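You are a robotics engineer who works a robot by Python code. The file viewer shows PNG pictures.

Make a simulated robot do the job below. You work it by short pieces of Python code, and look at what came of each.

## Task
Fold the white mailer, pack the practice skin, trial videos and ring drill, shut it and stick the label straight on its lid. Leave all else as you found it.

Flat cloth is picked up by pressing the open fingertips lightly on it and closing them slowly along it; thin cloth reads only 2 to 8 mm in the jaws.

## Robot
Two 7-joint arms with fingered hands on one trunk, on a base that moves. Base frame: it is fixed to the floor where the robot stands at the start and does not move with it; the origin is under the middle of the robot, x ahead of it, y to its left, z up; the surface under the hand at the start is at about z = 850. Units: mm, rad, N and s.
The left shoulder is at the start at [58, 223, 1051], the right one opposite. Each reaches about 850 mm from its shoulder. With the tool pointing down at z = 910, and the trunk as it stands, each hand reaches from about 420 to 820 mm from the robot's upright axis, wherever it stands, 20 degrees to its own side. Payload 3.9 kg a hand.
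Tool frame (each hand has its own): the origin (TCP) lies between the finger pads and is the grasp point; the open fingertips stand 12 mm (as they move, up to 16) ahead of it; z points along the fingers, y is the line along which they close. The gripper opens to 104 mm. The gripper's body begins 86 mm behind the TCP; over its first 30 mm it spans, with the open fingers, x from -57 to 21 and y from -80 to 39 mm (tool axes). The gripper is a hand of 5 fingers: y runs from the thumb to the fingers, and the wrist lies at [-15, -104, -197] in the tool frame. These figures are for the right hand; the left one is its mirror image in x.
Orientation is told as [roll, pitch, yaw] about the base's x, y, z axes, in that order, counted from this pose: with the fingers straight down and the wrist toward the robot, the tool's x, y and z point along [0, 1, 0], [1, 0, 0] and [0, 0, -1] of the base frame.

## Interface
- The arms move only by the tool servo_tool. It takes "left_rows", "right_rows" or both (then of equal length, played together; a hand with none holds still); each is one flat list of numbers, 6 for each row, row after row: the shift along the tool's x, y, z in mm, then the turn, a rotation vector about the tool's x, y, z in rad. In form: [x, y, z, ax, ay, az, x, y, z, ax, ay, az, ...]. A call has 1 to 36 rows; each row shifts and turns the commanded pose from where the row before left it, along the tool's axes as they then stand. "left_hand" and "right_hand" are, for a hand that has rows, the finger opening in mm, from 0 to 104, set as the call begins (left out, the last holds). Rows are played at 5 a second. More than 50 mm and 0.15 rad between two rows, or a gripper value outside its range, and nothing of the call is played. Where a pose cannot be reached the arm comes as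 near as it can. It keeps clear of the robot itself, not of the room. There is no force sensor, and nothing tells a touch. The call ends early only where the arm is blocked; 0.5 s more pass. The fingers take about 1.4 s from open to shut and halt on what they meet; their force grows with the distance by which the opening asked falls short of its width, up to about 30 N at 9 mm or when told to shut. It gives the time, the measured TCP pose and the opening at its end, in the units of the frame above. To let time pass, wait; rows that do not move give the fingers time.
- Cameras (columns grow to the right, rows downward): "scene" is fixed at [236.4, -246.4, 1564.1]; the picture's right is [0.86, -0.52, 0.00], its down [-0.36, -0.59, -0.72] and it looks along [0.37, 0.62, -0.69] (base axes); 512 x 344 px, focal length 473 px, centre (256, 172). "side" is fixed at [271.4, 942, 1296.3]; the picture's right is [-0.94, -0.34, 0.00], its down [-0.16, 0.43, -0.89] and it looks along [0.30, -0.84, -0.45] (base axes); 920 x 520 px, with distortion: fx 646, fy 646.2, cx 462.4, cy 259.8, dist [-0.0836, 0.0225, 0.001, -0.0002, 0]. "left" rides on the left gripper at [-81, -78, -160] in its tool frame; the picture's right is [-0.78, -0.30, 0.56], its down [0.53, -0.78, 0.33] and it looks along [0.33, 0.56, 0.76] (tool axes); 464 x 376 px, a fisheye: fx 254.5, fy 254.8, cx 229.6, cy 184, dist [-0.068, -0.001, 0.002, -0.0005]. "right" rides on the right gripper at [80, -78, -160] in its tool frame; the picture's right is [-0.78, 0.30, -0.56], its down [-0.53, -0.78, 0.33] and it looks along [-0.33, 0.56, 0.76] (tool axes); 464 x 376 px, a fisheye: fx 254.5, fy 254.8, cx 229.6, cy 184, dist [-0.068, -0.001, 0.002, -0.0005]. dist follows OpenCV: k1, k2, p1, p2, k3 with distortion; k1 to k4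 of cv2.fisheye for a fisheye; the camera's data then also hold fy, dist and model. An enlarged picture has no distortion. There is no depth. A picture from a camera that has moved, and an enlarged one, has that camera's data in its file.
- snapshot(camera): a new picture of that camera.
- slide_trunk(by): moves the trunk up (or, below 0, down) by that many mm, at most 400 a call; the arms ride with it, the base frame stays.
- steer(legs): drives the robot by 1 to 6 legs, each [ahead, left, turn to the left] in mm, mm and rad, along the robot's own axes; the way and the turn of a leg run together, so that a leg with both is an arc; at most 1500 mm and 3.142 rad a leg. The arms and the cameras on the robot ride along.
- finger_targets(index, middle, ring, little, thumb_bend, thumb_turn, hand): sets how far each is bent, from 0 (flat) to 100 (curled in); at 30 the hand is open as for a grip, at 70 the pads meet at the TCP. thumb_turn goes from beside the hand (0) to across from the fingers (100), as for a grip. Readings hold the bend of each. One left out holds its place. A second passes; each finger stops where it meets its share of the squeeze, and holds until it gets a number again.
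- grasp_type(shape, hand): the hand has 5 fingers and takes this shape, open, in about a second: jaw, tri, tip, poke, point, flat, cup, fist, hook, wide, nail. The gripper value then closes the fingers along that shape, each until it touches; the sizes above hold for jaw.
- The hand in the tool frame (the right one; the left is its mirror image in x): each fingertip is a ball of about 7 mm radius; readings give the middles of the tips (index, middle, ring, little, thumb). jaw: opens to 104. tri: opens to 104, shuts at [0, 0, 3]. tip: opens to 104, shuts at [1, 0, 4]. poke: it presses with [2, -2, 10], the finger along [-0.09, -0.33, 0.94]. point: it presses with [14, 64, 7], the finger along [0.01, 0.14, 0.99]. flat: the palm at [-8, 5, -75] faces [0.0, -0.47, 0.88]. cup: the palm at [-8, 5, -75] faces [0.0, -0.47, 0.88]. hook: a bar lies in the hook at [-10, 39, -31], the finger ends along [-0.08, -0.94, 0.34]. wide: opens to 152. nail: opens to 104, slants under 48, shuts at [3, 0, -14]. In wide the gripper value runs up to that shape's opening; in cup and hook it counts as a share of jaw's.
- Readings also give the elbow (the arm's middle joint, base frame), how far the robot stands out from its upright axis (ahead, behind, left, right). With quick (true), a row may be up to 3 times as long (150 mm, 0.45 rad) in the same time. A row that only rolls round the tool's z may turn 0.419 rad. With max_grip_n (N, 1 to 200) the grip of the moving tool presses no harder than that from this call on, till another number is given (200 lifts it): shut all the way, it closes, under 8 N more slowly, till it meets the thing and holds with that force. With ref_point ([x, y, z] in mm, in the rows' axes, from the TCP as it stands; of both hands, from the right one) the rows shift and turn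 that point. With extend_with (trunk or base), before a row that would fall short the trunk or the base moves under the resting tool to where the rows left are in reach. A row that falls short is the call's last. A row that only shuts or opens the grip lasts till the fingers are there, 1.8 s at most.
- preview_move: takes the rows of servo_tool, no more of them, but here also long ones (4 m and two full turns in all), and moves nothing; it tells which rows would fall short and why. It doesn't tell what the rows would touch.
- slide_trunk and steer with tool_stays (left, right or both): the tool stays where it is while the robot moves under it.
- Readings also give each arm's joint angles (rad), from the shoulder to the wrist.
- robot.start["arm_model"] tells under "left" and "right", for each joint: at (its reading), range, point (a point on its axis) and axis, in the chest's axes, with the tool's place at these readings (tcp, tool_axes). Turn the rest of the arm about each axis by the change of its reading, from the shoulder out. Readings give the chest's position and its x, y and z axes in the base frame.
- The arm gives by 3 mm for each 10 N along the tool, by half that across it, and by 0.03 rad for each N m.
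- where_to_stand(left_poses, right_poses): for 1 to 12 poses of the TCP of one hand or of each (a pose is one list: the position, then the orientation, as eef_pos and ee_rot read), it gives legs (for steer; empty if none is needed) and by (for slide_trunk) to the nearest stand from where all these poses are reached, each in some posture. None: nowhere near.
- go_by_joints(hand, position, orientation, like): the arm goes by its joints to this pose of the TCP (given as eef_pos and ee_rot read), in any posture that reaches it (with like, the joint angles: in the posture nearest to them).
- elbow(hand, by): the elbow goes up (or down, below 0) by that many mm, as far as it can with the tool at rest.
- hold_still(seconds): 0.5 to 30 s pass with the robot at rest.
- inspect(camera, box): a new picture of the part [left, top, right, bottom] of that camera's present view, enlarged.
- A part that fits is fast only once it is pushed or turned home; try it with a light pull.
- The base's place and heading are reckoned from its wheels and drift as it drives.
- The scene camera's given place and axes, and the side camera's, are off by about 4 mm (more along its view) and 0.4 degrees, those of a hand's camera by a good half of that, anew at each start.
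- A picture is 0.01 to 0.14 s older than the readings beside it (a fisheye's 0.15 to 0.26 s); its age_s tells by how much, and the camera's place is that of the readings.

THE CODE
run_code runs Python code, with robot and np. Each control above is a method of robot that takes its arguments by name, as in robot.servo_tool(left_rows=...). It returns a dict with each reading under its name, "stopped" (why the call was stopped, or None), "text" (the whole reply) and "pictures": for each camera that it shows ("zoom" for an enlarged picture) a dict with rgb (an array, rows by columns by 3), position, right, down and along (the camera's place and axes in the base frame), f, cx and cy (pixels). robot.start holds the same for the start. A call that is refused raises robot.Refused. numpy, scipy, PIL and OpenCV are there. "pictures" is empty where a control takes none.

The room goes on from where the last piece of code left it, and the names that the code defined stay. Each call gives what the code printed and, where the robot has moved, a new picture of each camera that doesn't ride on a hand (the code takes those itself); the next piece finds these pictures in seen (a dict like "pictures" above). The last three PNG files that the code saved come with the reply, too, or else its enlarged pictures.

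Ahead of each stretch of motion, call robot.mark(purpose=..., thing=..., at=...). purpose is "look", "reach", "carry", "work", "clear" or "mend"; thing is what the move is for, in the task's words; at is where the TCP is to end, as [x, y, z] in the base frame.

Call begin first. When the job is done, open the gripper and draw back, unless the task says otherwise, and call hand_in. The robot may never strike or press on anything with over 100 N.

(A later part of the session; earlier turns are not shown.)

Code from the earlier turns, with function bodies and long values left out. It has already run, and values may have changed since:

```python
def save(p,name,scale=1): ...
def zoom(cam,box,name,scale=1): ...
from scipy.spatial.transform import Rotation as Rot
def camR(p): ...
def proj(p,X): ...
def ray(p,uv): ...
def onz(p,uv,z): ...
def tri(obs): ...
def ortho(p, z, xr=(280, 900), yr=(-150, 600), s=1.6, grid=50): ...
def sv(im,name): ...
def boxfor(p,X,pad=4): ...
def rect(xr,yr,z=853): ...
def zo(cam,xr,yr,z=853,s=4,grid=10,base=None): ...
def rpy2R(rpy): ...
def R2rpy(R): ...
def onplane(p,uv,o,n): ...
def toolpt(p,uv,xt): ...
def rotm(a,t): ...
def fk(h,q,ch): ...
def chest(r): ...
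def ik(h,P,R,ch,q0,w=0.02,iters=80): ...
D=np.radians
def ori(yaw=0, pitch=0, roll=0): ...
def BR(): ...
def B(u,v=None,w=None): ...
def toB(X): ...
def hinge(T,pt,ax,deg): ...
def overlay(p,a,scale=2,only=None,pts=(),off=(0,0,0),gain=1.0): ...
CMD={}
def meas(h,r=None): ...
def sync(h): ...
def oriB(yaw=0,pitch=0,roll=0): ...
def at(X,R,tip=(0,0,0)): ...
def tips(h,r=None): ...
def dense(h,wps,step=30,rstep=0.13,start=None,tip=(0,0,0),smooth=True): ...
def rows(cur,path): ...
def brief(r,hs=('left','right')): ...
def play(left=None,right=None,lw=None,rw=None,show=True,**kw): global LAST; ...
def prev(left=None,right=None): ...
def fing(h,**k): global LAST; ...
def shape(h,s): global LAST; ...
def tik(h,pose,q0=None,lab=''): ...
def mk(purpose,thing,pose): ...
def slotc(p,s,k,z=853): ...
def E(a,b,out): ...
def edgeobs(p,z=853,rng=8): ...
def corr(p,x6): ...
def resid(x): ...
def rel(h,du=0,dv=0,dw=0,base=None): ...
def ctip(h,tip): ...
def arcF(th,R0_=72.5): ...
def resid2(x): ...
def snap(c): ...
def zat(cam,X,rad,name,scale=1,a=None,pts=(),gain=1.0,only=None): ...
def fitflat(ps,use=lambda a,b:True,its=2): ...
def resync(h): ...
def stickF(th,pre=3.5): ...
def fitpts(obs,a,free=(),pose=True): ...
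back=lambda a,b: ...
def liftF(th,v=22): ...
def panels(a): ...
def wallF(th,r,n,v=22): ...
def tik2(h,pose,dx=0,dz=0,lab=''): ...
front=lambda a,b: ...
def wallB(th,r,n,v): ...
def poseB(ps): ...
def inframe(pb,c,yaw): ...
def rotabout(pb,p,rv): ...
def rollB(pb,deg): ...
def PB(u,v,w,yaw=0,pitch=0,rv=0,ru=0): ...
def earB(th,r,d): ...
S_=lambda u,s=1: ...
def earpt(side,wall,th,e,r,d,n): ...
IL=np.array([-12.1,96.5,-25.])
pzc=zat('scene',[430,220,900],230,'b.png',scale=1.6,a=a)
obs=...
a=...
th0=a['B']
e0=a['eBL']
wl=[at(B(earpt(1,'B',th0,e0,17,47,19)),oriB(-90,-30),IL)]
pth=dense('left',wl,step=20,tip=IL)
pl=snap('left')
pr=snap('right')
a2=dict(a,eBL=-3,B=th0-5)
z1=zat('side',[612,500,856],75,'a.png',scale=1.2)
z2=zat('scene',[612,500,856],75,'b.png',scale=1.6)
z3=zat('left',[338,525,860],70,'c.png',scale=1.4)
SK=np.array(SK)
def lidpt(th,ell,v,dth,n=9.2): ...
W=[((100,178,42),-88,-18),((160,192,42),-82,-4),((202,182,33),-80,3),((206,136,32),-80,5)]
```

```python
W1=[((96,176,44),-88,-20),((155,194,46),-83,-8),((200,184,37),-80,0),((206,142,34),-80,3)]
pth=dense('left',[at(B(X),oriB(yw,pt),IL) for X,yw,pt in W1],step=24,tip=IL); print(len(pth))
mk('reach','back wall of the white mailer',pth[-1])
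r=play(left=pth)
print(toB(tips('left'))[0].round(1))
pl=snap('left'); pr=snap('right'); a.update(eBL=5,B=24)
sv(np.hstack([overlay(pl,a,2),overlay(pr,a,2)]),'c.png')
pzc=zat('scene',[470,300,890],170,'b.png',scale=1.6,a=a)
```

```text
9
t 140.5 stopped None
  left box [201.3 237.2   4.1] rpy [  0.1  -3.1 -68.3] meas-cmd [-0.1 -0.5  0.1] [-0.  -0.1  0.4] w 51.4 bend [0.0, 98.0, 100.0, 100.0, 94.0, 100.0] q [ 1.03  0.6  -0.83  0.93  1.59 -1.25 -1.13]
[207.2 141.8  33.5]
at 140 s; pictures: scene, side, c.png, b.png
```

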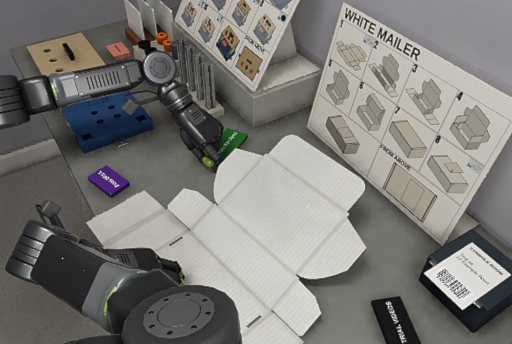

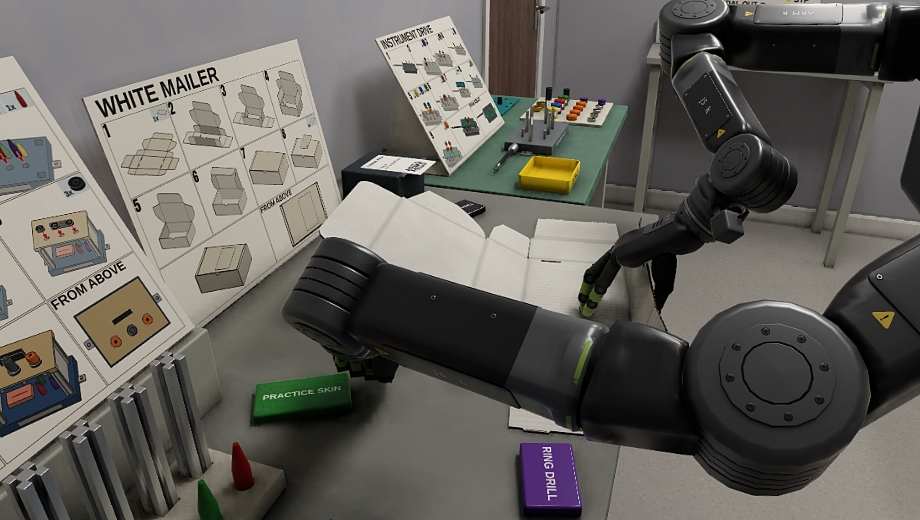

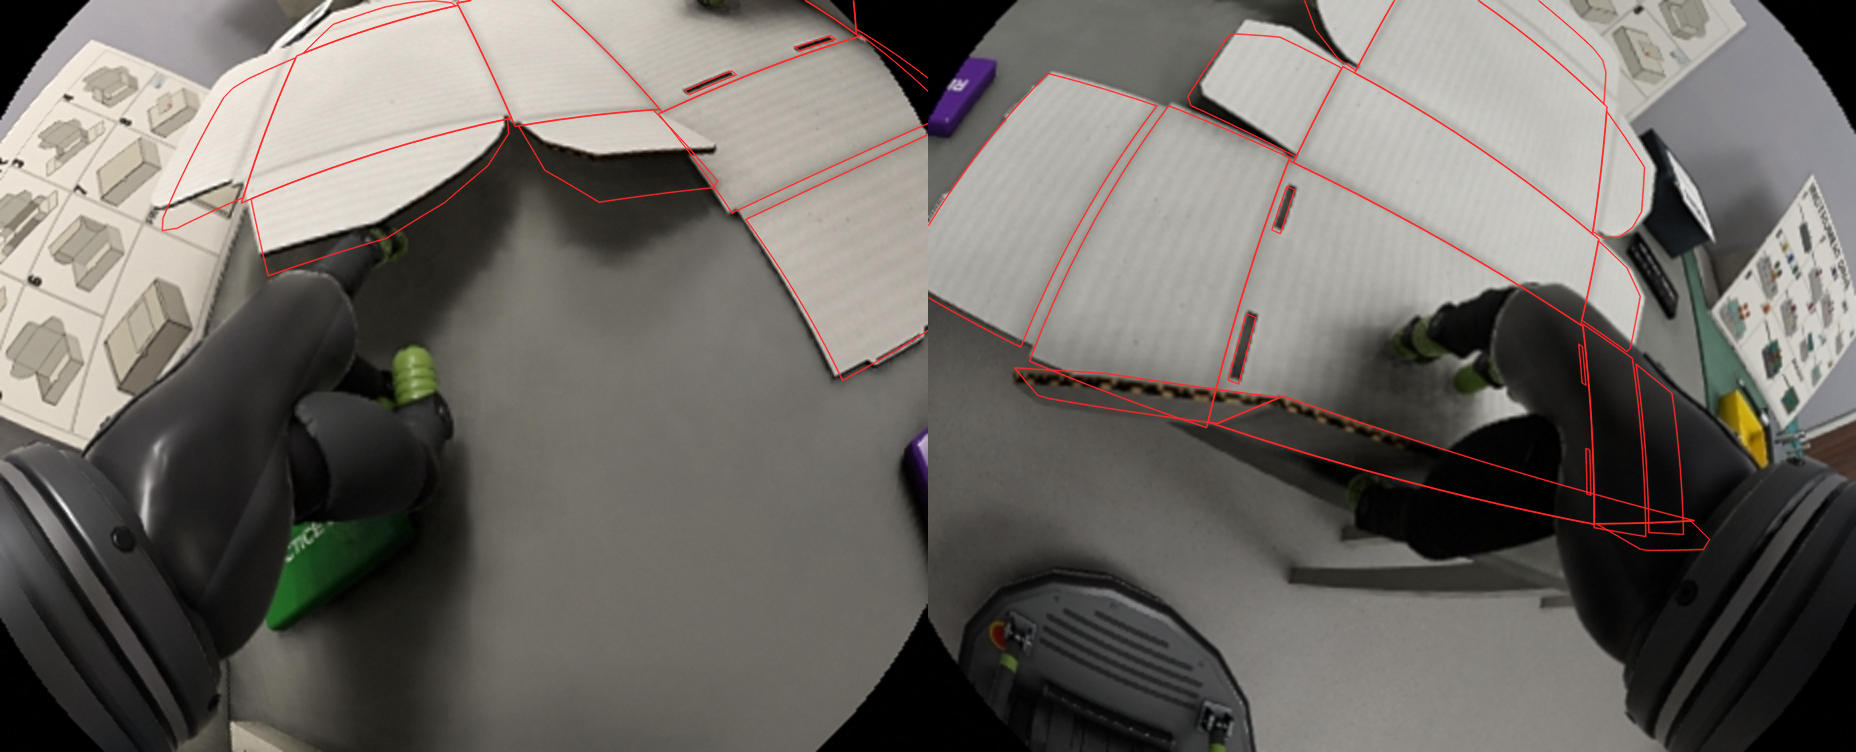

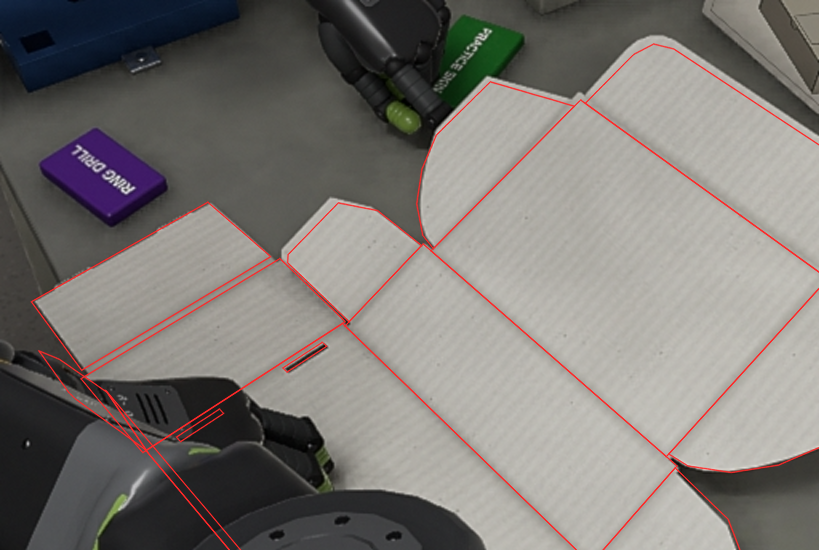

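```python
W2=[(lidpt(th,ell,v,0.85*(th-25)),yw,pt) for th,ell,v,yw,pt in [(32,72,138,-80,8),(45,62,130,-84,8),(60,45,116,-90,4),(75,22,98,-96,0),(88,0,86,-100,-5),(95,-11,82,-100,-8)]]
pth=dense('left',[at(B(X),oriB(yw,pt),IL) for X,yw,pt in W2],step=16,tip=IL); print(len(pth))
mk('work','back wall of the white mailer',pth[-1])
r=play(left=pth); brief(r,['right'])
for h in ('left','right'): print(h, toB(tips(h)).round(1))
pl=snap('left'); pr=snap('right'); a.update(eBL=20,B=92,lid=3)
sv(np.hstack([overlay(pl,a,2),overlay(pr,a,2)]),'c.png')
pzc=zat('scene',[430,220,930],230,'b.png',scale=1.6,a=a)
```

```text
15
t 144.0 stopped None
  left box [104.2 176.3  53.3] rpy [ -0.1   7.6 -88.1] meas-cmd [ 0.5 -1.1  0.6] [-0.4  0.   0.6] w 45.0 bend [8.0, 98.0, 100.0, 100.0, 94.0, 100.0] q [ 1.09  0.63 -0.96  1.39  1.52 -1.45 -0.93]
t 144.0 stopped None
  right box [-74.   48.   14.8] rpy [ 0.2  0.1 -3.2] meas-cmd [3.1 2.6 7.3] [-0.  -2.9  0.6] w 55.7 bend [30.0, 27.0, 30.0, 30.0, 68.0, 100.0] q [ 1.56  0.2  -1.98  2.1   0.73 -1.54  2.12]
left [[ 87.   87.9  57.9]
 [114.  174.4 107.9]
 [129.4 173.2 117.1]
 [143.8 170.7 120.8]
 [ 93.9 145.1  75.1]]
right [[-14.5  40.5  11.4]
 [-13.   27.3   9.5]
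 [-22.7   6.2  13.4]
 [-29.9  -8.1  33.6]
 [-85.7  52.6  12.1]]
at 144 s; pictures: scene, side, c.png, b.png
```

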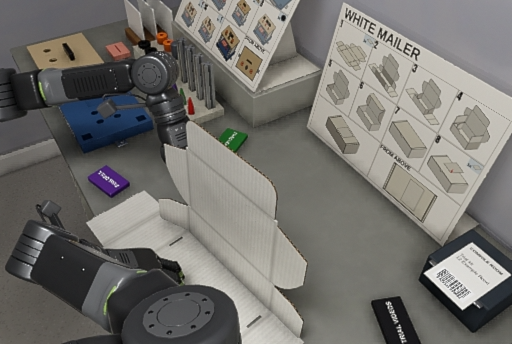

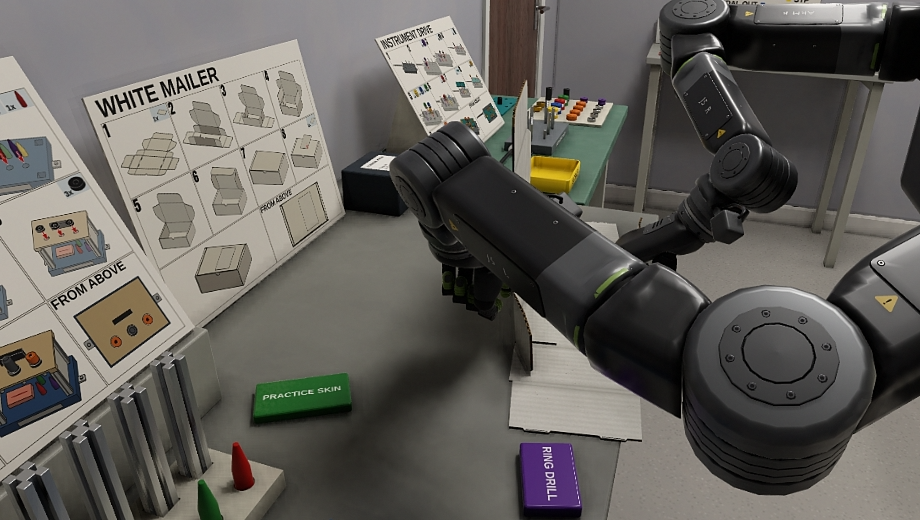

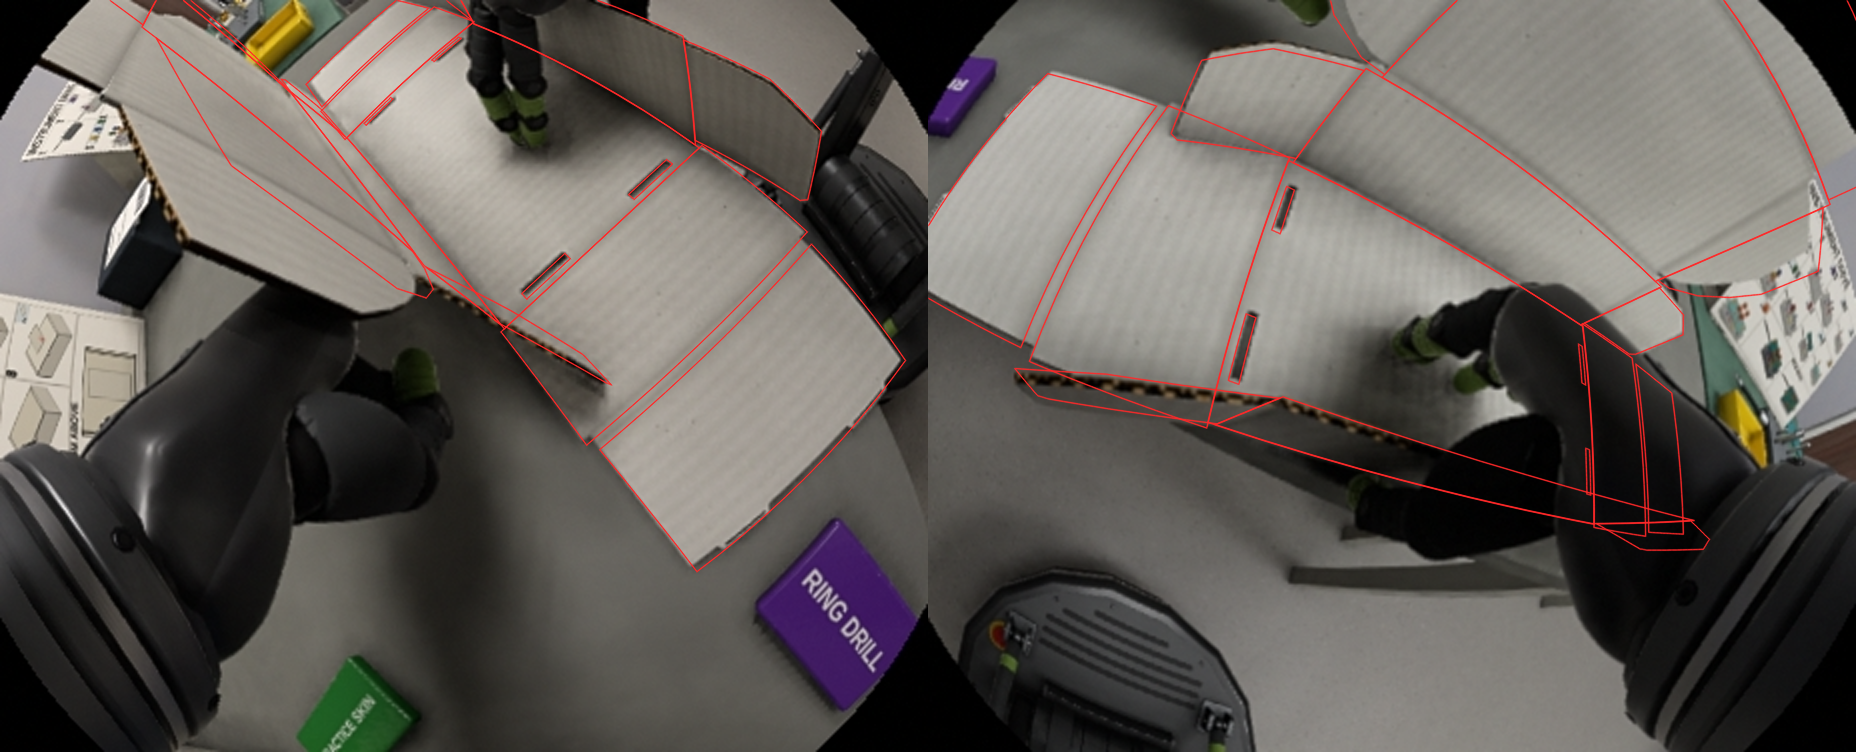

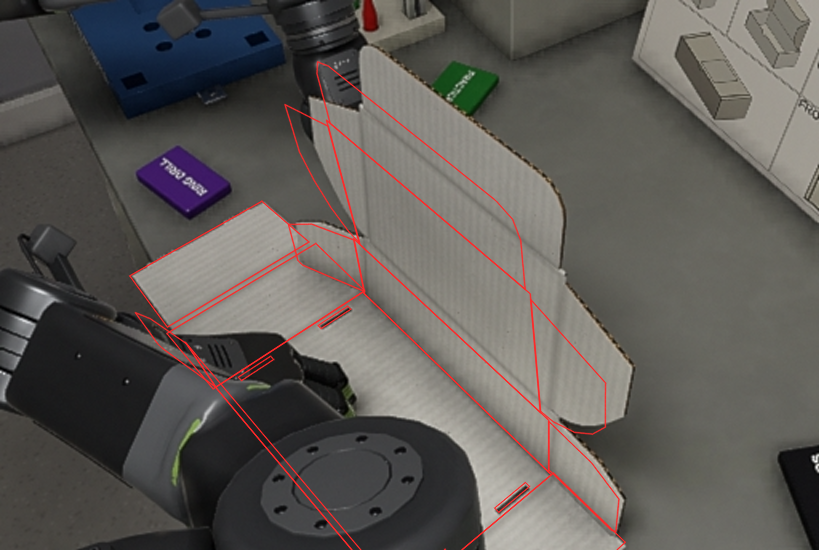

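```python
def PT(X,tip,yaw,pitch,rv=0,ru=0): return at(B(X),PB(0,0,0,yaw,pitch,rv,ru)[1],tip)
W3=[(105,61,-102,-12,-12),(118,61,-105,-15,-25),(132,60,-108,-15,-32),(144,59,-108,-15,-33)]
wl=[PT(wallB(th,r_,9.2,80),IL,yw,pt,rv) for th,r_,yw,pt,rv in W3]
for p in wl: tik2('left',p)
pth=dense('left',wl,step=8,tip=IL); print(len(pth))
rr=prev(left=pth)
if 'every row is in reach' in rr['text']:
    mk('work','back wall of the white mailer',pth[-1])
    r=play(left=pth); brief(r,['right'])
    for h in ('left','right'): print(h, toB(tips(h)).round(1))
    pl=snap('left'); pr=snap('right'); a.update(eBL=5,B=135,lid=-10)
    sv(np.hstack([overlay(pl,a,2),overlay(pr,a,2)]),'c.png')
    pzc=zat('scene',[430,220,930],230,'b.png',scale=1.6,a=a)
```

```text
left ok 0.55 [ 1.34  0.58 -1.36  1.16  1.86 -1.46 -1.01] el [ 233.  595. 1120.] wr [ 499.  450. 1107.]
 left ok 0.35 [ 1.36  0.43 -1.43  0.86  2.   -1.65 -1.13] el [ 255.  550. 1120.] wr [ 536.  443. 1082.]
 left ok 0.24 [ 1.32  0.33 -1.43  0.66  2.04 -1.77 -1.24] el [ 262.  520. 1107.] wr [ 549.  442. 1051.]
 left ok 0.25 [ 1.3   0.35 -1.43  0.7   2.04 -1.76 -1.22] el [ 258.  525. 1100.] wr [ 543.  440. 1039.]
9
every row is in reach
left fingertips at the last pose, as now bent (base frame): [[400.0, 280.0, 883.0], [448.0, 366.0, 914.0], [465.0, 365.0, 913.0], [479.0, 363.0, 910.0], [414.0, 336.0, 895.0]]
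t 146.5 stopped None
  left box [ 64.3 166.8  23.6] rpy [ -30.9    2.2 -100.9] meas-cmd [ 0.  -4.2  1.3] [-1.  -0.1  0.8] w 49.3 bend [3.0, 99.0, 100.0, 100.0, 94.0, 100.0] q [ 1.17  0.31 -1.01  0.72  1.71 -1.88 -1.16]
t 146.5 stopped None
  right box [-74.4  47.   15.7] rpy [ 0.1 -0.1 -3.4] meas-cmd [2.6 1.6 8.2] [-0.1 -3.1  0.4] w 58.2 bend [30.0, 28.0, 30.0, 30.0, 68.0, 100.0] q [ 1.56  0.19 -1.98  2.1   0.74 -1.54  2.12]
left [[ 31.4  77.7  44.6]
 [100.1 158.   65.2]
 [117.4 153.6  65. ]
 [131.  148.7  60.7]
 [ 61.3 135.4  47.3]]
right [[-16.8  38.9  13.3]
 [-16.6  26.3  10.1]
 [-22.7   5.4  15.9]
 [-30.7  -9.1  34.7]
 [-89.3  50.4  11.5]]
at 146 s; pictures: scene, side, c.png, b.png
```

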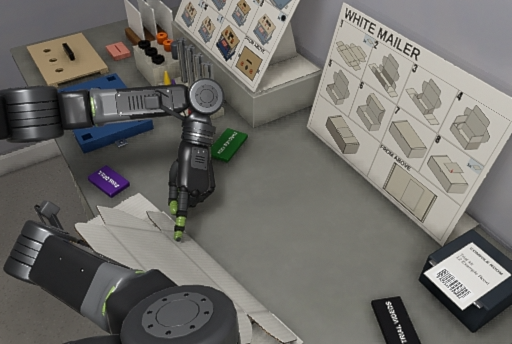

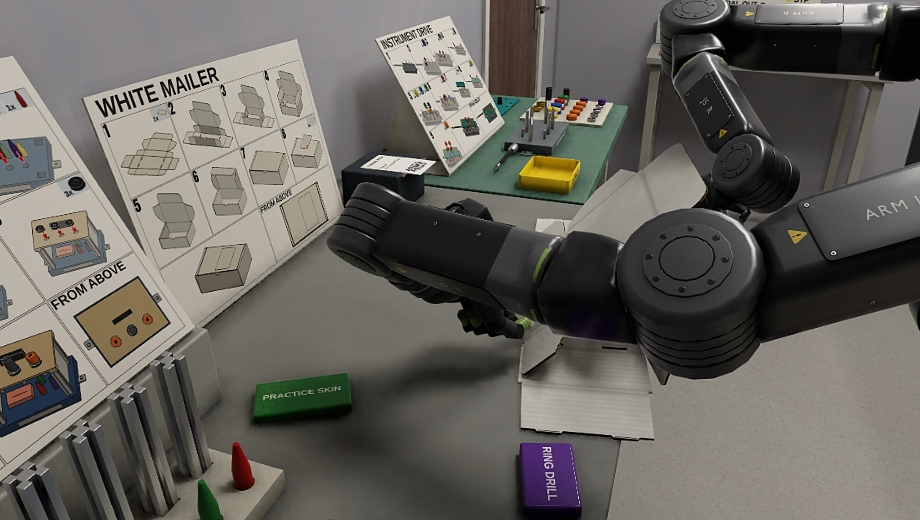

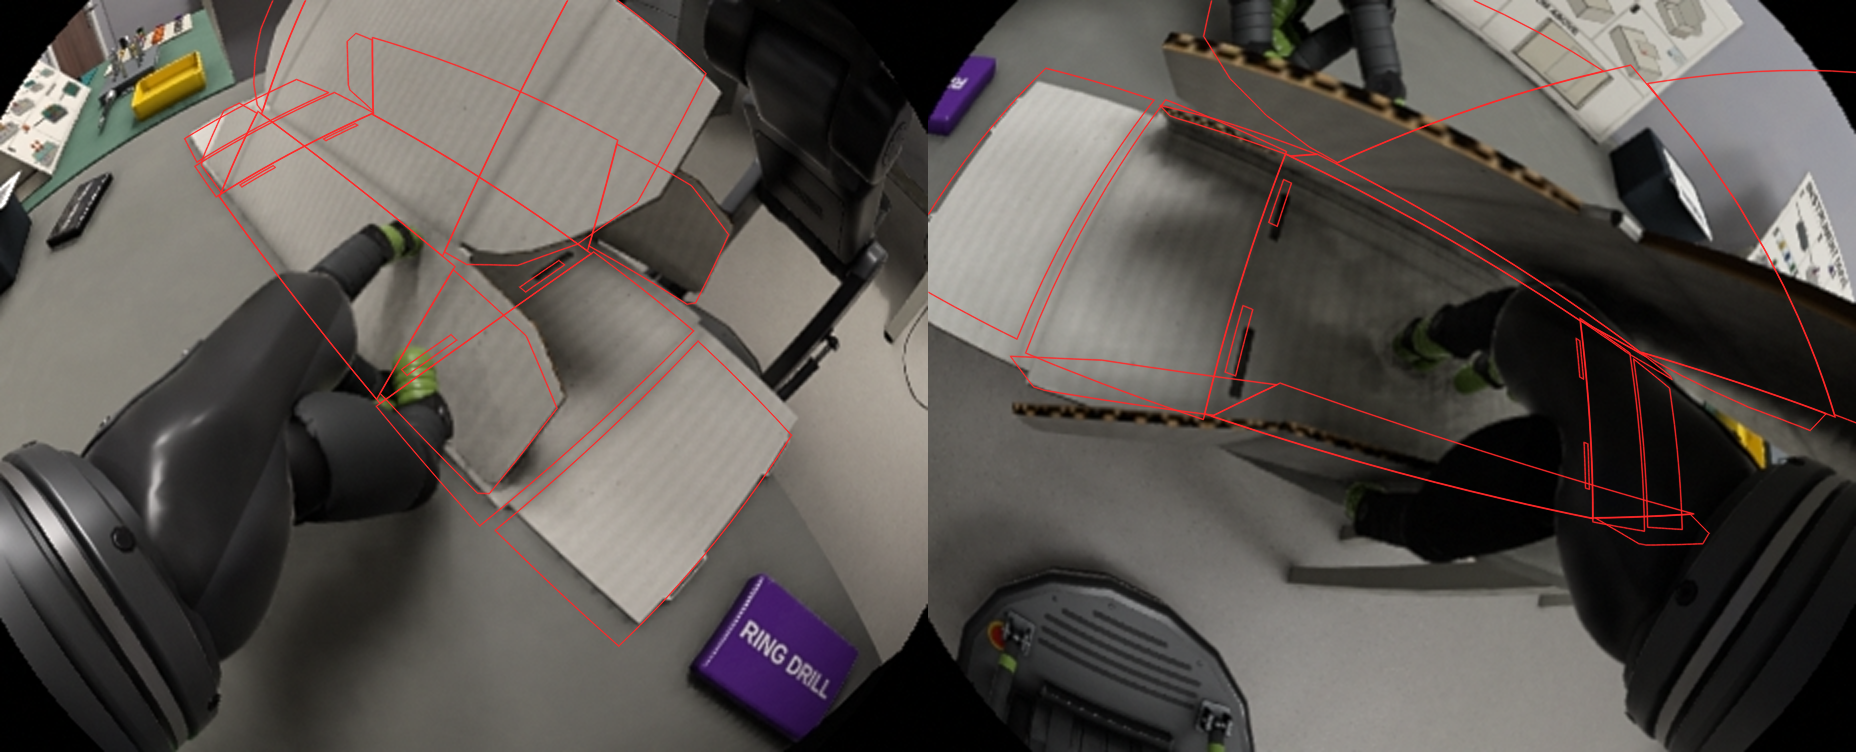

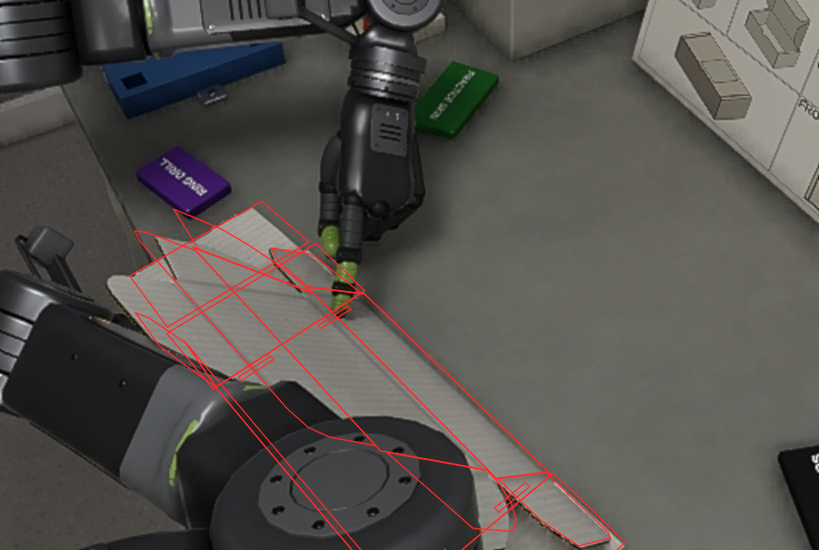

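```python
obs=[(pl,np.array([572,254])/2,None,S_(-53)),(pl,np.array([639,623])/2,'iL',2),(pl,np.array([797,417])/2,'iL',1),(pl,np.array([184,136])/2,'iR',2),
(pr,np.array([1286-928,196])/2,None,S_(53)),(pr,np.array([1274-928,239])/2,None,S_(23)),(pr,np.array([1251-928,327])/2,None,S_(-23)),(pr,np.array([1235-928,396])/2,None,S_(-53)),(pr,np.array([1036-928,82])/2,'iL',2),(pzc,np.array([251,208])/1.6,'iL',2)]
a=fitpts(obs,a)
a=fitpts([(pl,np.array([459,246])/2,'lid',3),(pl,np.array([566,395])/2,'eBL',3),(pl,np.array([535,322])/2,'eBL',4),(pl,np.array([720,92])/2,'fL',5),(pzc,np.array([270,249])/1.6,'eBL',3),(pzc,np.array([176,278])/1.6,'lid',2)],a,free=('B','eBL','lid'),pose=False)
T_=toB(tips('left')); print(T_[0].round(1),ctip('left',IL).round(1))
d_=T_[0]-[70.7,0,2.5]; print('finger says',np.degrees(np.arctan2(d_[2],d_[0])+np.arcsin(9.2/np.hypot(d_[0],d_[2]))),np.hypot(d_[0],d_[2]))
print(toB(tips('right')).round(1))
```

```text
box [375.3 186.5] 12.46 {} [2.5 0.6 0.8 2.6 1.2 0.7 0.9 1.1 1.  0.5]
box [375.3 186.5] 12.46 {'B': np.float64(138.8), 'eBL': np.float64(-4.8), 'lid': np.float64(-8.8)} [1.2 1.7 1.5 3.5 3.  3.5]
[39.4 79.2 44.6] [36.4 81.6 44.6]
finger says 136.78809469133998 52.45919657369972
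[[ -9.6  41.3  13.3]
 [ -9.7  28.8  10.1]
 [-16.2   8.   15.9]
 [-24.4  -6.4  34.7]
 [-81.8  54.3  11.5]]
at 146 s; pictures: none, as the robot has not moved
```

```python
Lb=poseB(CMD['left']); X0=ctip('left',IL)
X1=np.array([70.7,0,2.5])+Rot.from_rotvec([0,-D(9),0]).as_matrix()@(X0-[70.7,0,2.5]); print(X1)
pth=dense('left',[at(B(X1),CMD['left'][1],IL)],step=4,tip=IL)
mk('work','back wall of the white mailer',pth[-1])
r=play(left=pth+[pth[-1]]*26); brief(r,['right'])
T_=toB(tips('left')); d_=T_[0]-[70.7,0,2.5]; print(T_[0].round(1),'finger says',np.degrees(np.arctan2(d_[2],d_[0])+np.arcsin(9.2/np.hypot(d_[0],d_[2]))),np.hypot(d_[0],d_[2]))
pl=snap('left'); pr=snap('right'); a.update(B=146,lid=-20)
sv(np.hstack([overlay(pl,a,2),overlay(pr,a,2)]),'c.png')
```

```text
[30.22 81.56 38.74]
t 152.8 stopped None
  left box [ 69.9 168.8  17.1] rpy [ -31.2    2.5 -100.1] meas-cmd [ 2.  -3.1  0.7] [-0.7  0.1  1.7] w 55.1 bend [0.0, 99.0, 100.0, 100.0, 94.0, 100.0] q [ 1.15  0.33 -1.01  0.76  1.71 -1.86 -1.14]
t 152.8 stopped None
  right box [-66.7  50.5  15.8] rpy [ 0.2  0.1 -3.4] meas-cmd [3.  1.4 8.3] [ 0.  -3.   0.4] w 57.9 bend [30.0, 29.0, 30.0, 30.0, 67.0, 100.0] q [ 1.56  0.19 -1.98  2.1   0.74 -1.55  2.12]
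[37.2 73.6 44.1] finger says 138.78378562214942 53.44722012871568
at 153 s; pictures: scene, side, c.png
```

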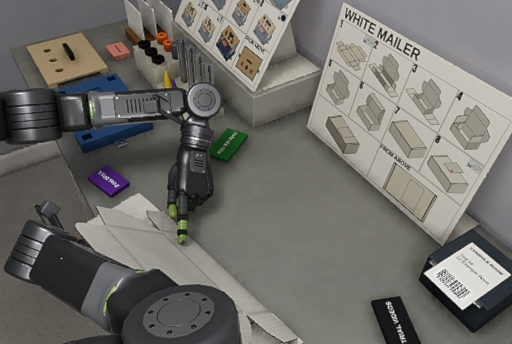

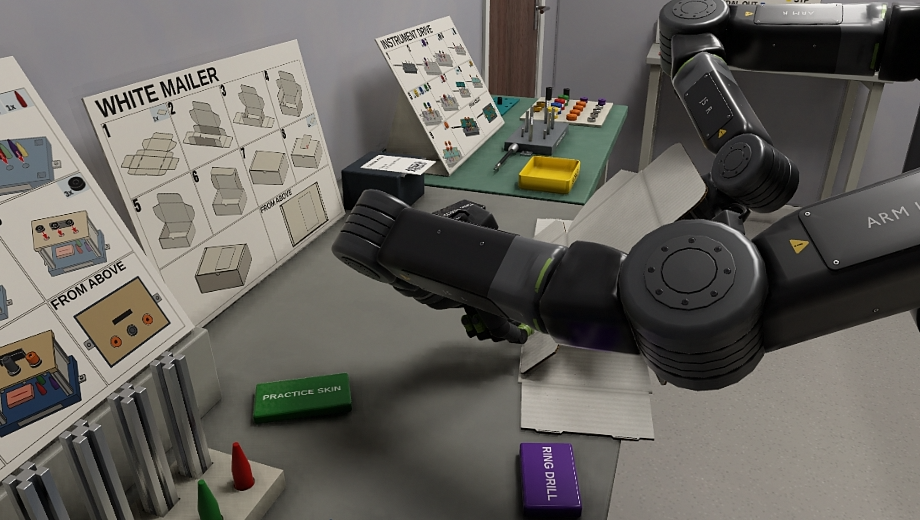

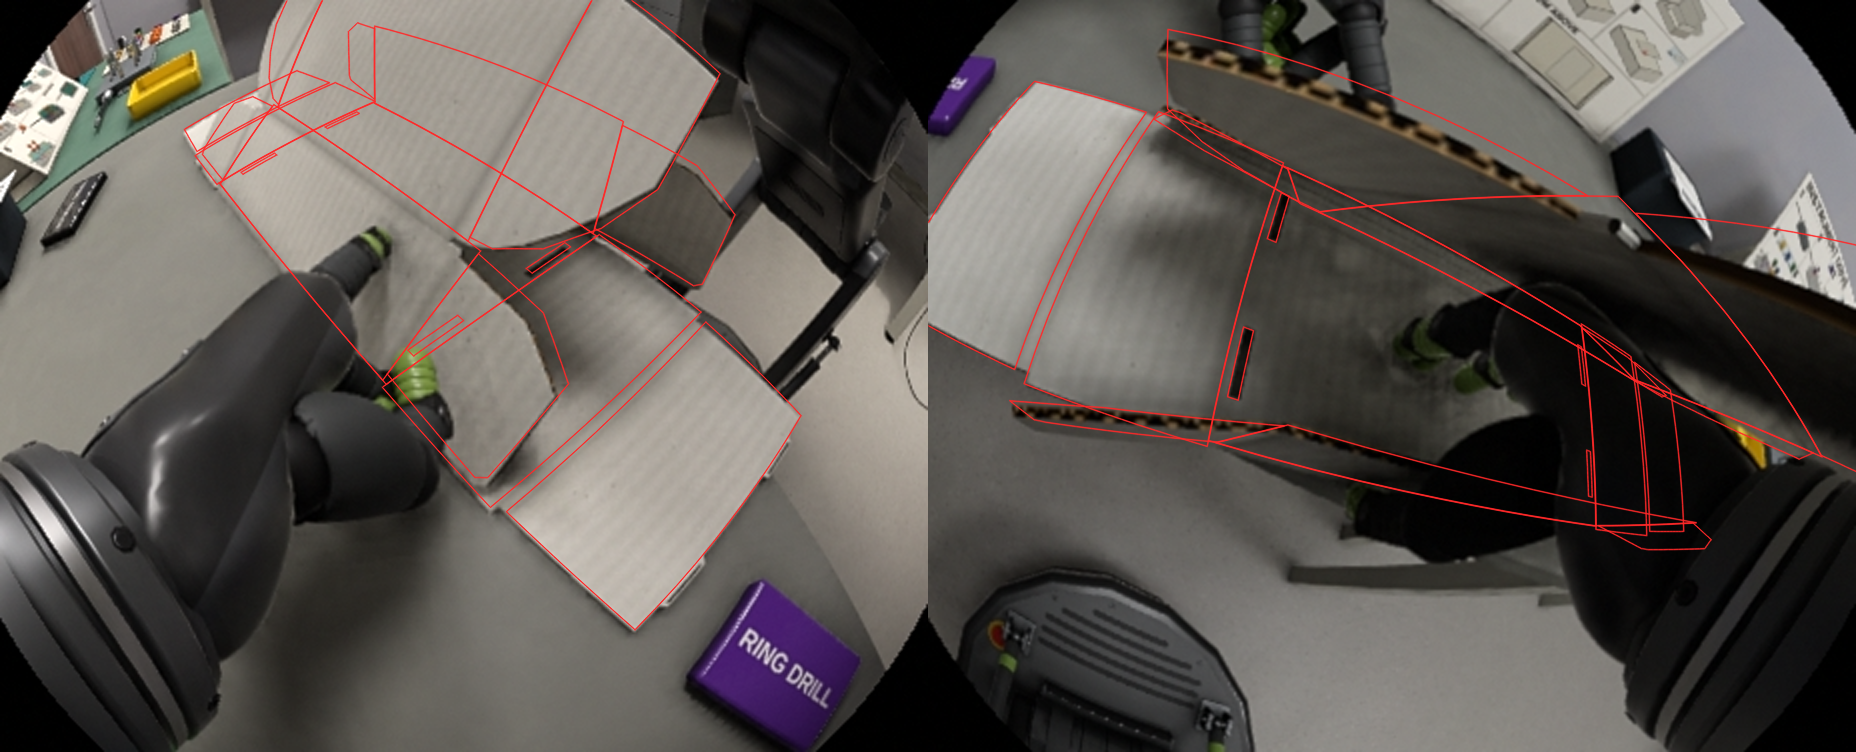

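```python
X1=ctip('left',IL)+[-7,0,-6]
pth=dense('left',[at(B(X1),CMD['left'][1],IL)],step=5,tip=IL)
mk('work','back wall of the white mailer',pth[-1])
r=play(left=pth+[pth[-1]]*20); brief(r,['right'])
T_=toB(tips('left')); d_=T_[0]-[70.7,0,2.5]; print(T_.round(1),'finger says',np.degrees(np.arctan2(d_[2],d_[0])+np.arcsin(9.2/np.hypot(d_[0],d_[2]))),np.hypot(d_[0],d_[2]))
pl=snap('left'); pr=snap('right'); a.update(B=145,lid=-20)
sv(np.hstack([overlay(pl,a,2),overlay(pr,a,2)]),'c.png')
```

```text
t 157.4 stopped None
  left box [ 64.8 168.2  15.9] rpy [-31.1   0.7 -99.6] meas-cmd [ 3.8 -3.7  5.5] [-2.4  0.3  2.1] w 53.0 bend [0.0, 99.0, 100.0, 100.0, 94.0, 100.0] q [ 1.12  0.35 -0.99  0.79  1.72 -1.85 -1.13]
t 157.4 stopped None
  right box [-67.1  50.7  15.5] rpy [ 0.2 -0.2 -3.4] meas-cmd [2.7 1.6 8. ] [ 0.  -3.2  0.4] w 58.1 bend [30.0, 28.0, 30.0, 30.0, 68.0, 100.0] q [ 1.56  0.19 -1.98  2.1   0.73 -1.55  2.13]
[[ 31.   76.6  42.8]
 [101.1 160.4  57.2]
 [118.4 156.   57. ]
 [131.9 151.   52.6]
 [ 62.1 137.3  40.3]] finger says 143.880486195082 56.566642343984405
at 157 s; pictures: scene, side, c.png
```

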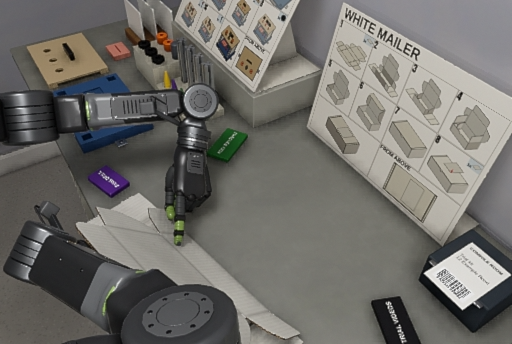

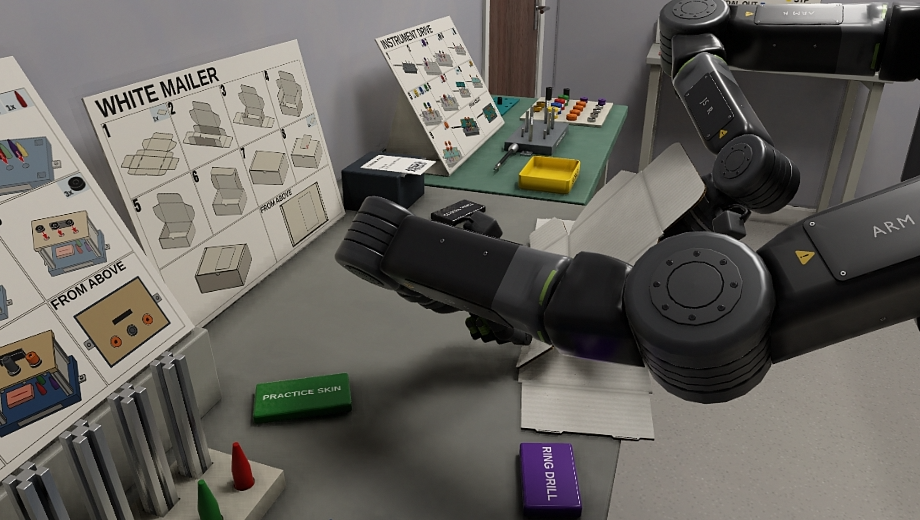

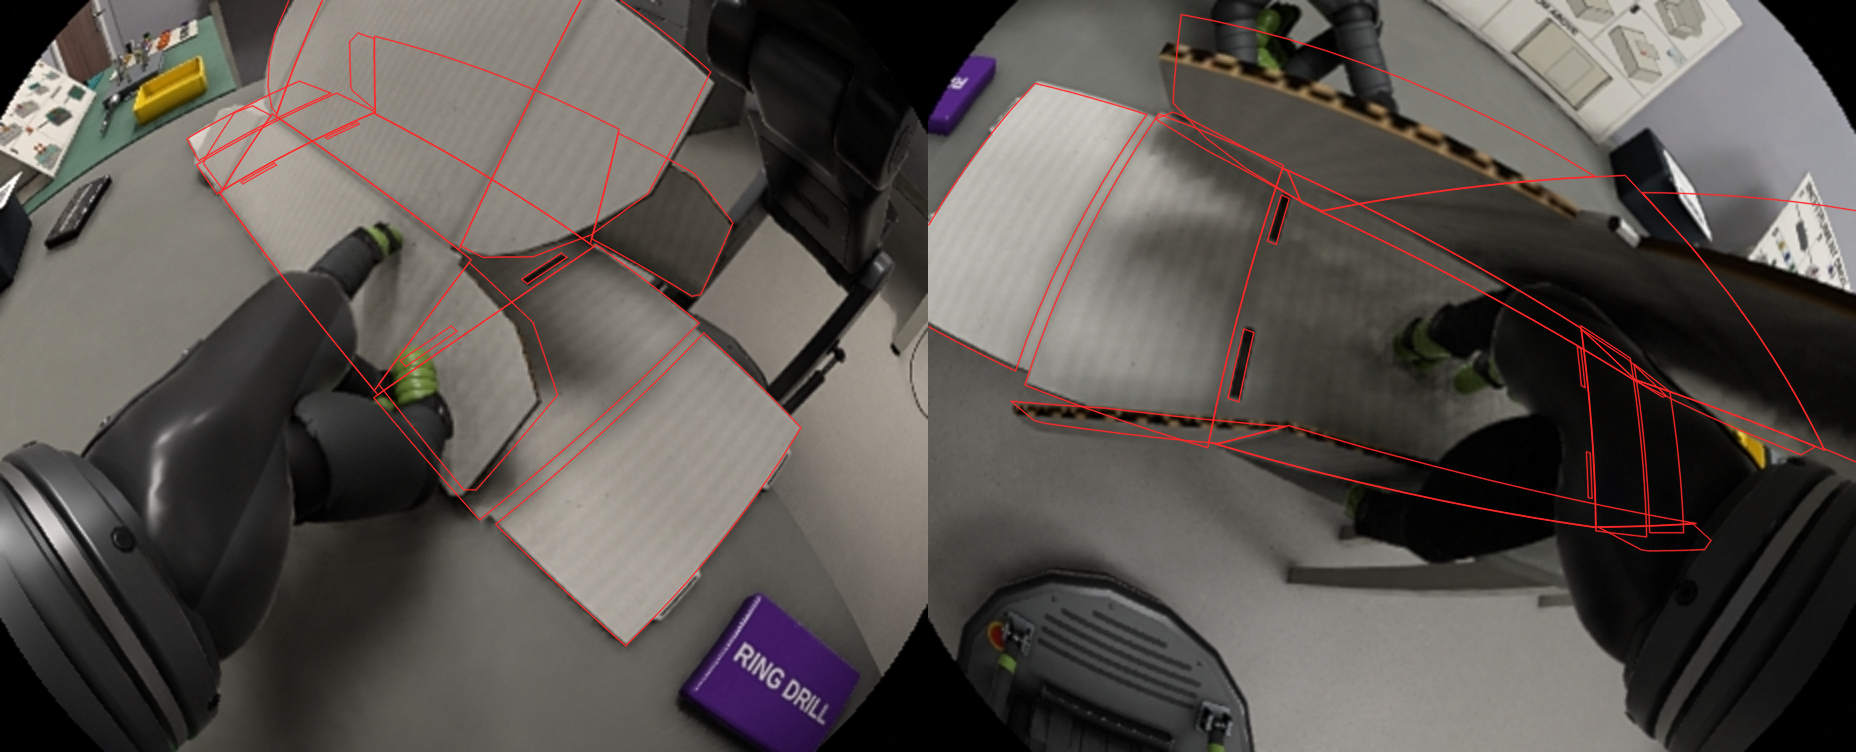

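```python
wl=[PT((48,82,62),IL,-108,-15,-30),PT((85,86,66),IL,-106,-12,-18),PT((104,112,52),IL,-104,-10,-12),PT((100,160,30),IL,-98,-8,0)]
pL=dense('left',wl,step=14,tip=IL)
wr=[PB(-67,46,60,-14,0),PB(-58,28,100,8,0),PB(-20,-25,104,62,0),PB(-7,-42,75,90,0),(*PB(-7,-42,22,90,0),22),(*PB(-7,-42,3.5,90,0),8)]
pR=[CMD['right']]*5+dense('right',wr,step=26,rstep=0.14)
print(len(pL),len(pR))
for p in wr: tik2('right',p[:2])
rr=prev(pL,pR)
```

```text
13 28
 right ok 0.36 [ 1.61  0.24 -1.88  2.15  0.82 -1.58  2.03] el [ 278.  -75. 1188.] wr [ 195.  205. 1107.]
 right ok 0.29 [ 1.57  0.48 -1.7   2.23  0.82 -1.39  1.49] el [ 255. -149. 1178.] wr [ 220.  151. 1148.]
 right ok 0.61 [ 1.37  0.72 -1.41  1.9   1.51 -1.   -0.16] el [ 210. -216. 1134.] wr [ 348.   53. 1152.]
 right ok 0.84 [ 1.56  0.62 -1.72  1.6  -1.06  0.99  2.12] el [ 233. -191. 1176.] wr [ 415.   45. 1122.]
 right ok 0.85 [ 1.44  0.6  -1.71  1.55 -1.13  0.95  2.07] el [ 232. -186. 1142.] wr [ 415.   45. 1069.]
 right ok 0.86 [ 1.4   0.59 -1.71  1.53 -1.15  0.93  2.05] el [ 232. -183. 1131.] wr [ 415.   45. 1051.]
every row is in reach
left fingertips at the last pose, as now bent (base frame): [[439.0, 363.0, 881.0], [452.0, 463.0, 924.0], [467.0, 465.0, 932.0], [481.0, 467.0, 936.0], [440.0, 429.0, 890.0]]
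right fingertips at the last pose, as now bent (base frame): [[359.0, 199.0, 851.0], [370.0, 204.0, 848.0], [392.0, 208.0, 854.0], [408.0, 209.0, 873.0], [382.0, 129.0, 850.0]]
at 157 s; pictures: scene, side
```

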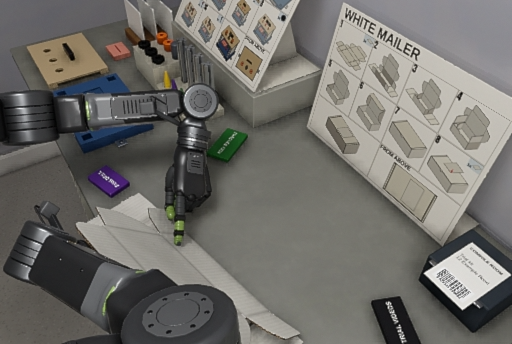

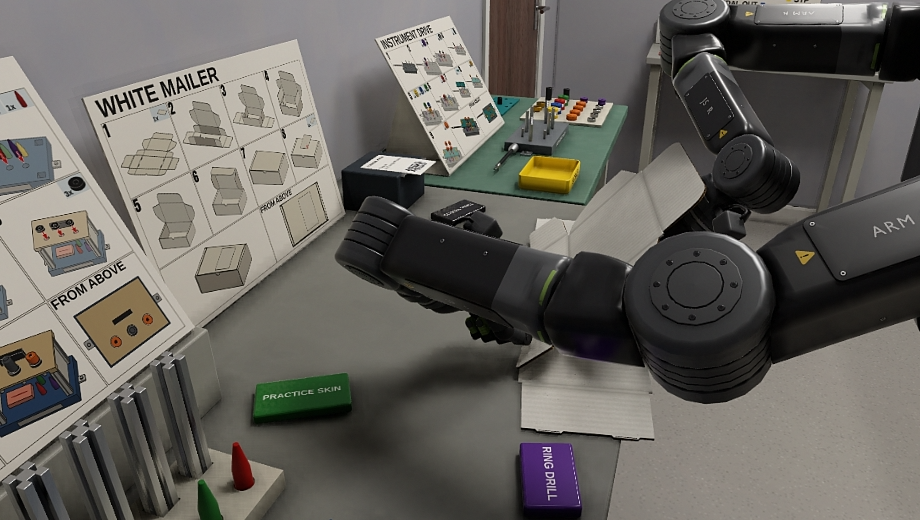

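```python
mk('clear','back wall of the white mailer',pL[5])
play(left=pL[:6],show=False)
wr=[PB(-72,46,60,-14,0),PB(-58,28,100,8,0),PB(-20,-25,104,62,0),PB(-7,-42,75,90,0),(*PB(-7,-42,22,90,0),24),(*PB(-7,-42,3.5,90,0),9)]
pR=dense('right',wr,step=28,rstep=0.14); print(len(pR))
mk('reach','base of the white mailer',pR[-1])
r=play(pL[6:],pR,rw=90)
for h in ('left','right'): print(h, toB(tips(h)).round(1))
pl=snap('left'); pr=snap('right'); a.update(B=81,lid=-8,eBL=-3)
sv(np.hstack([overlay(pl,a,2),overlay(pr,a,2)]),'c.png')
pzs=zat('side',B(0,60,60),170,'a.png',scale=1.3,a=a)
```

```text
22
t 164.5 stopped None
  left box [127.1 256.2  19.1] rpy [ -0.1   8.  -85.1] meas-cmd [ 1.4 -0.2  0.4] [0.  0.1 0.5] w 52.5 bend [0.0, 99.0, 100.0, 100.0, 94.0, 100.0] q [ 1.    0.77 -0.93  1.34  1.56 -1.41 -1.08]
  right box [ -4.6 -42.3  11.8] rpy [ -1.1  -1.  102.4] meas-cmd [ 2.4 -0.3  8.3] [ 1.2 -0.9 -0.1] w 87.5 bend [36.0, 36.0, 35.0, 36.0, 36.0, 98.0] q [ 1.49  0.6  -1.83  1.55  2.1  -0.85 -1.14]
left [[101.7 157.9  29.8]
 [137.  254.2  73.7]
 [152.3 253.4  82.9]
 [166.8 251.3  86.6]
 [117.9 224.5  40.7]]
right [[-10.4   9.9   8.3]
 [  5.4   8.3   9.1]
 [ 22.7  10.   12.2]
 [ 38.4   8.9  28.8]
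 [ -4.4 -97.1   8.4]]
at 165 s; pictures: scene, side, c.png, a.png
```

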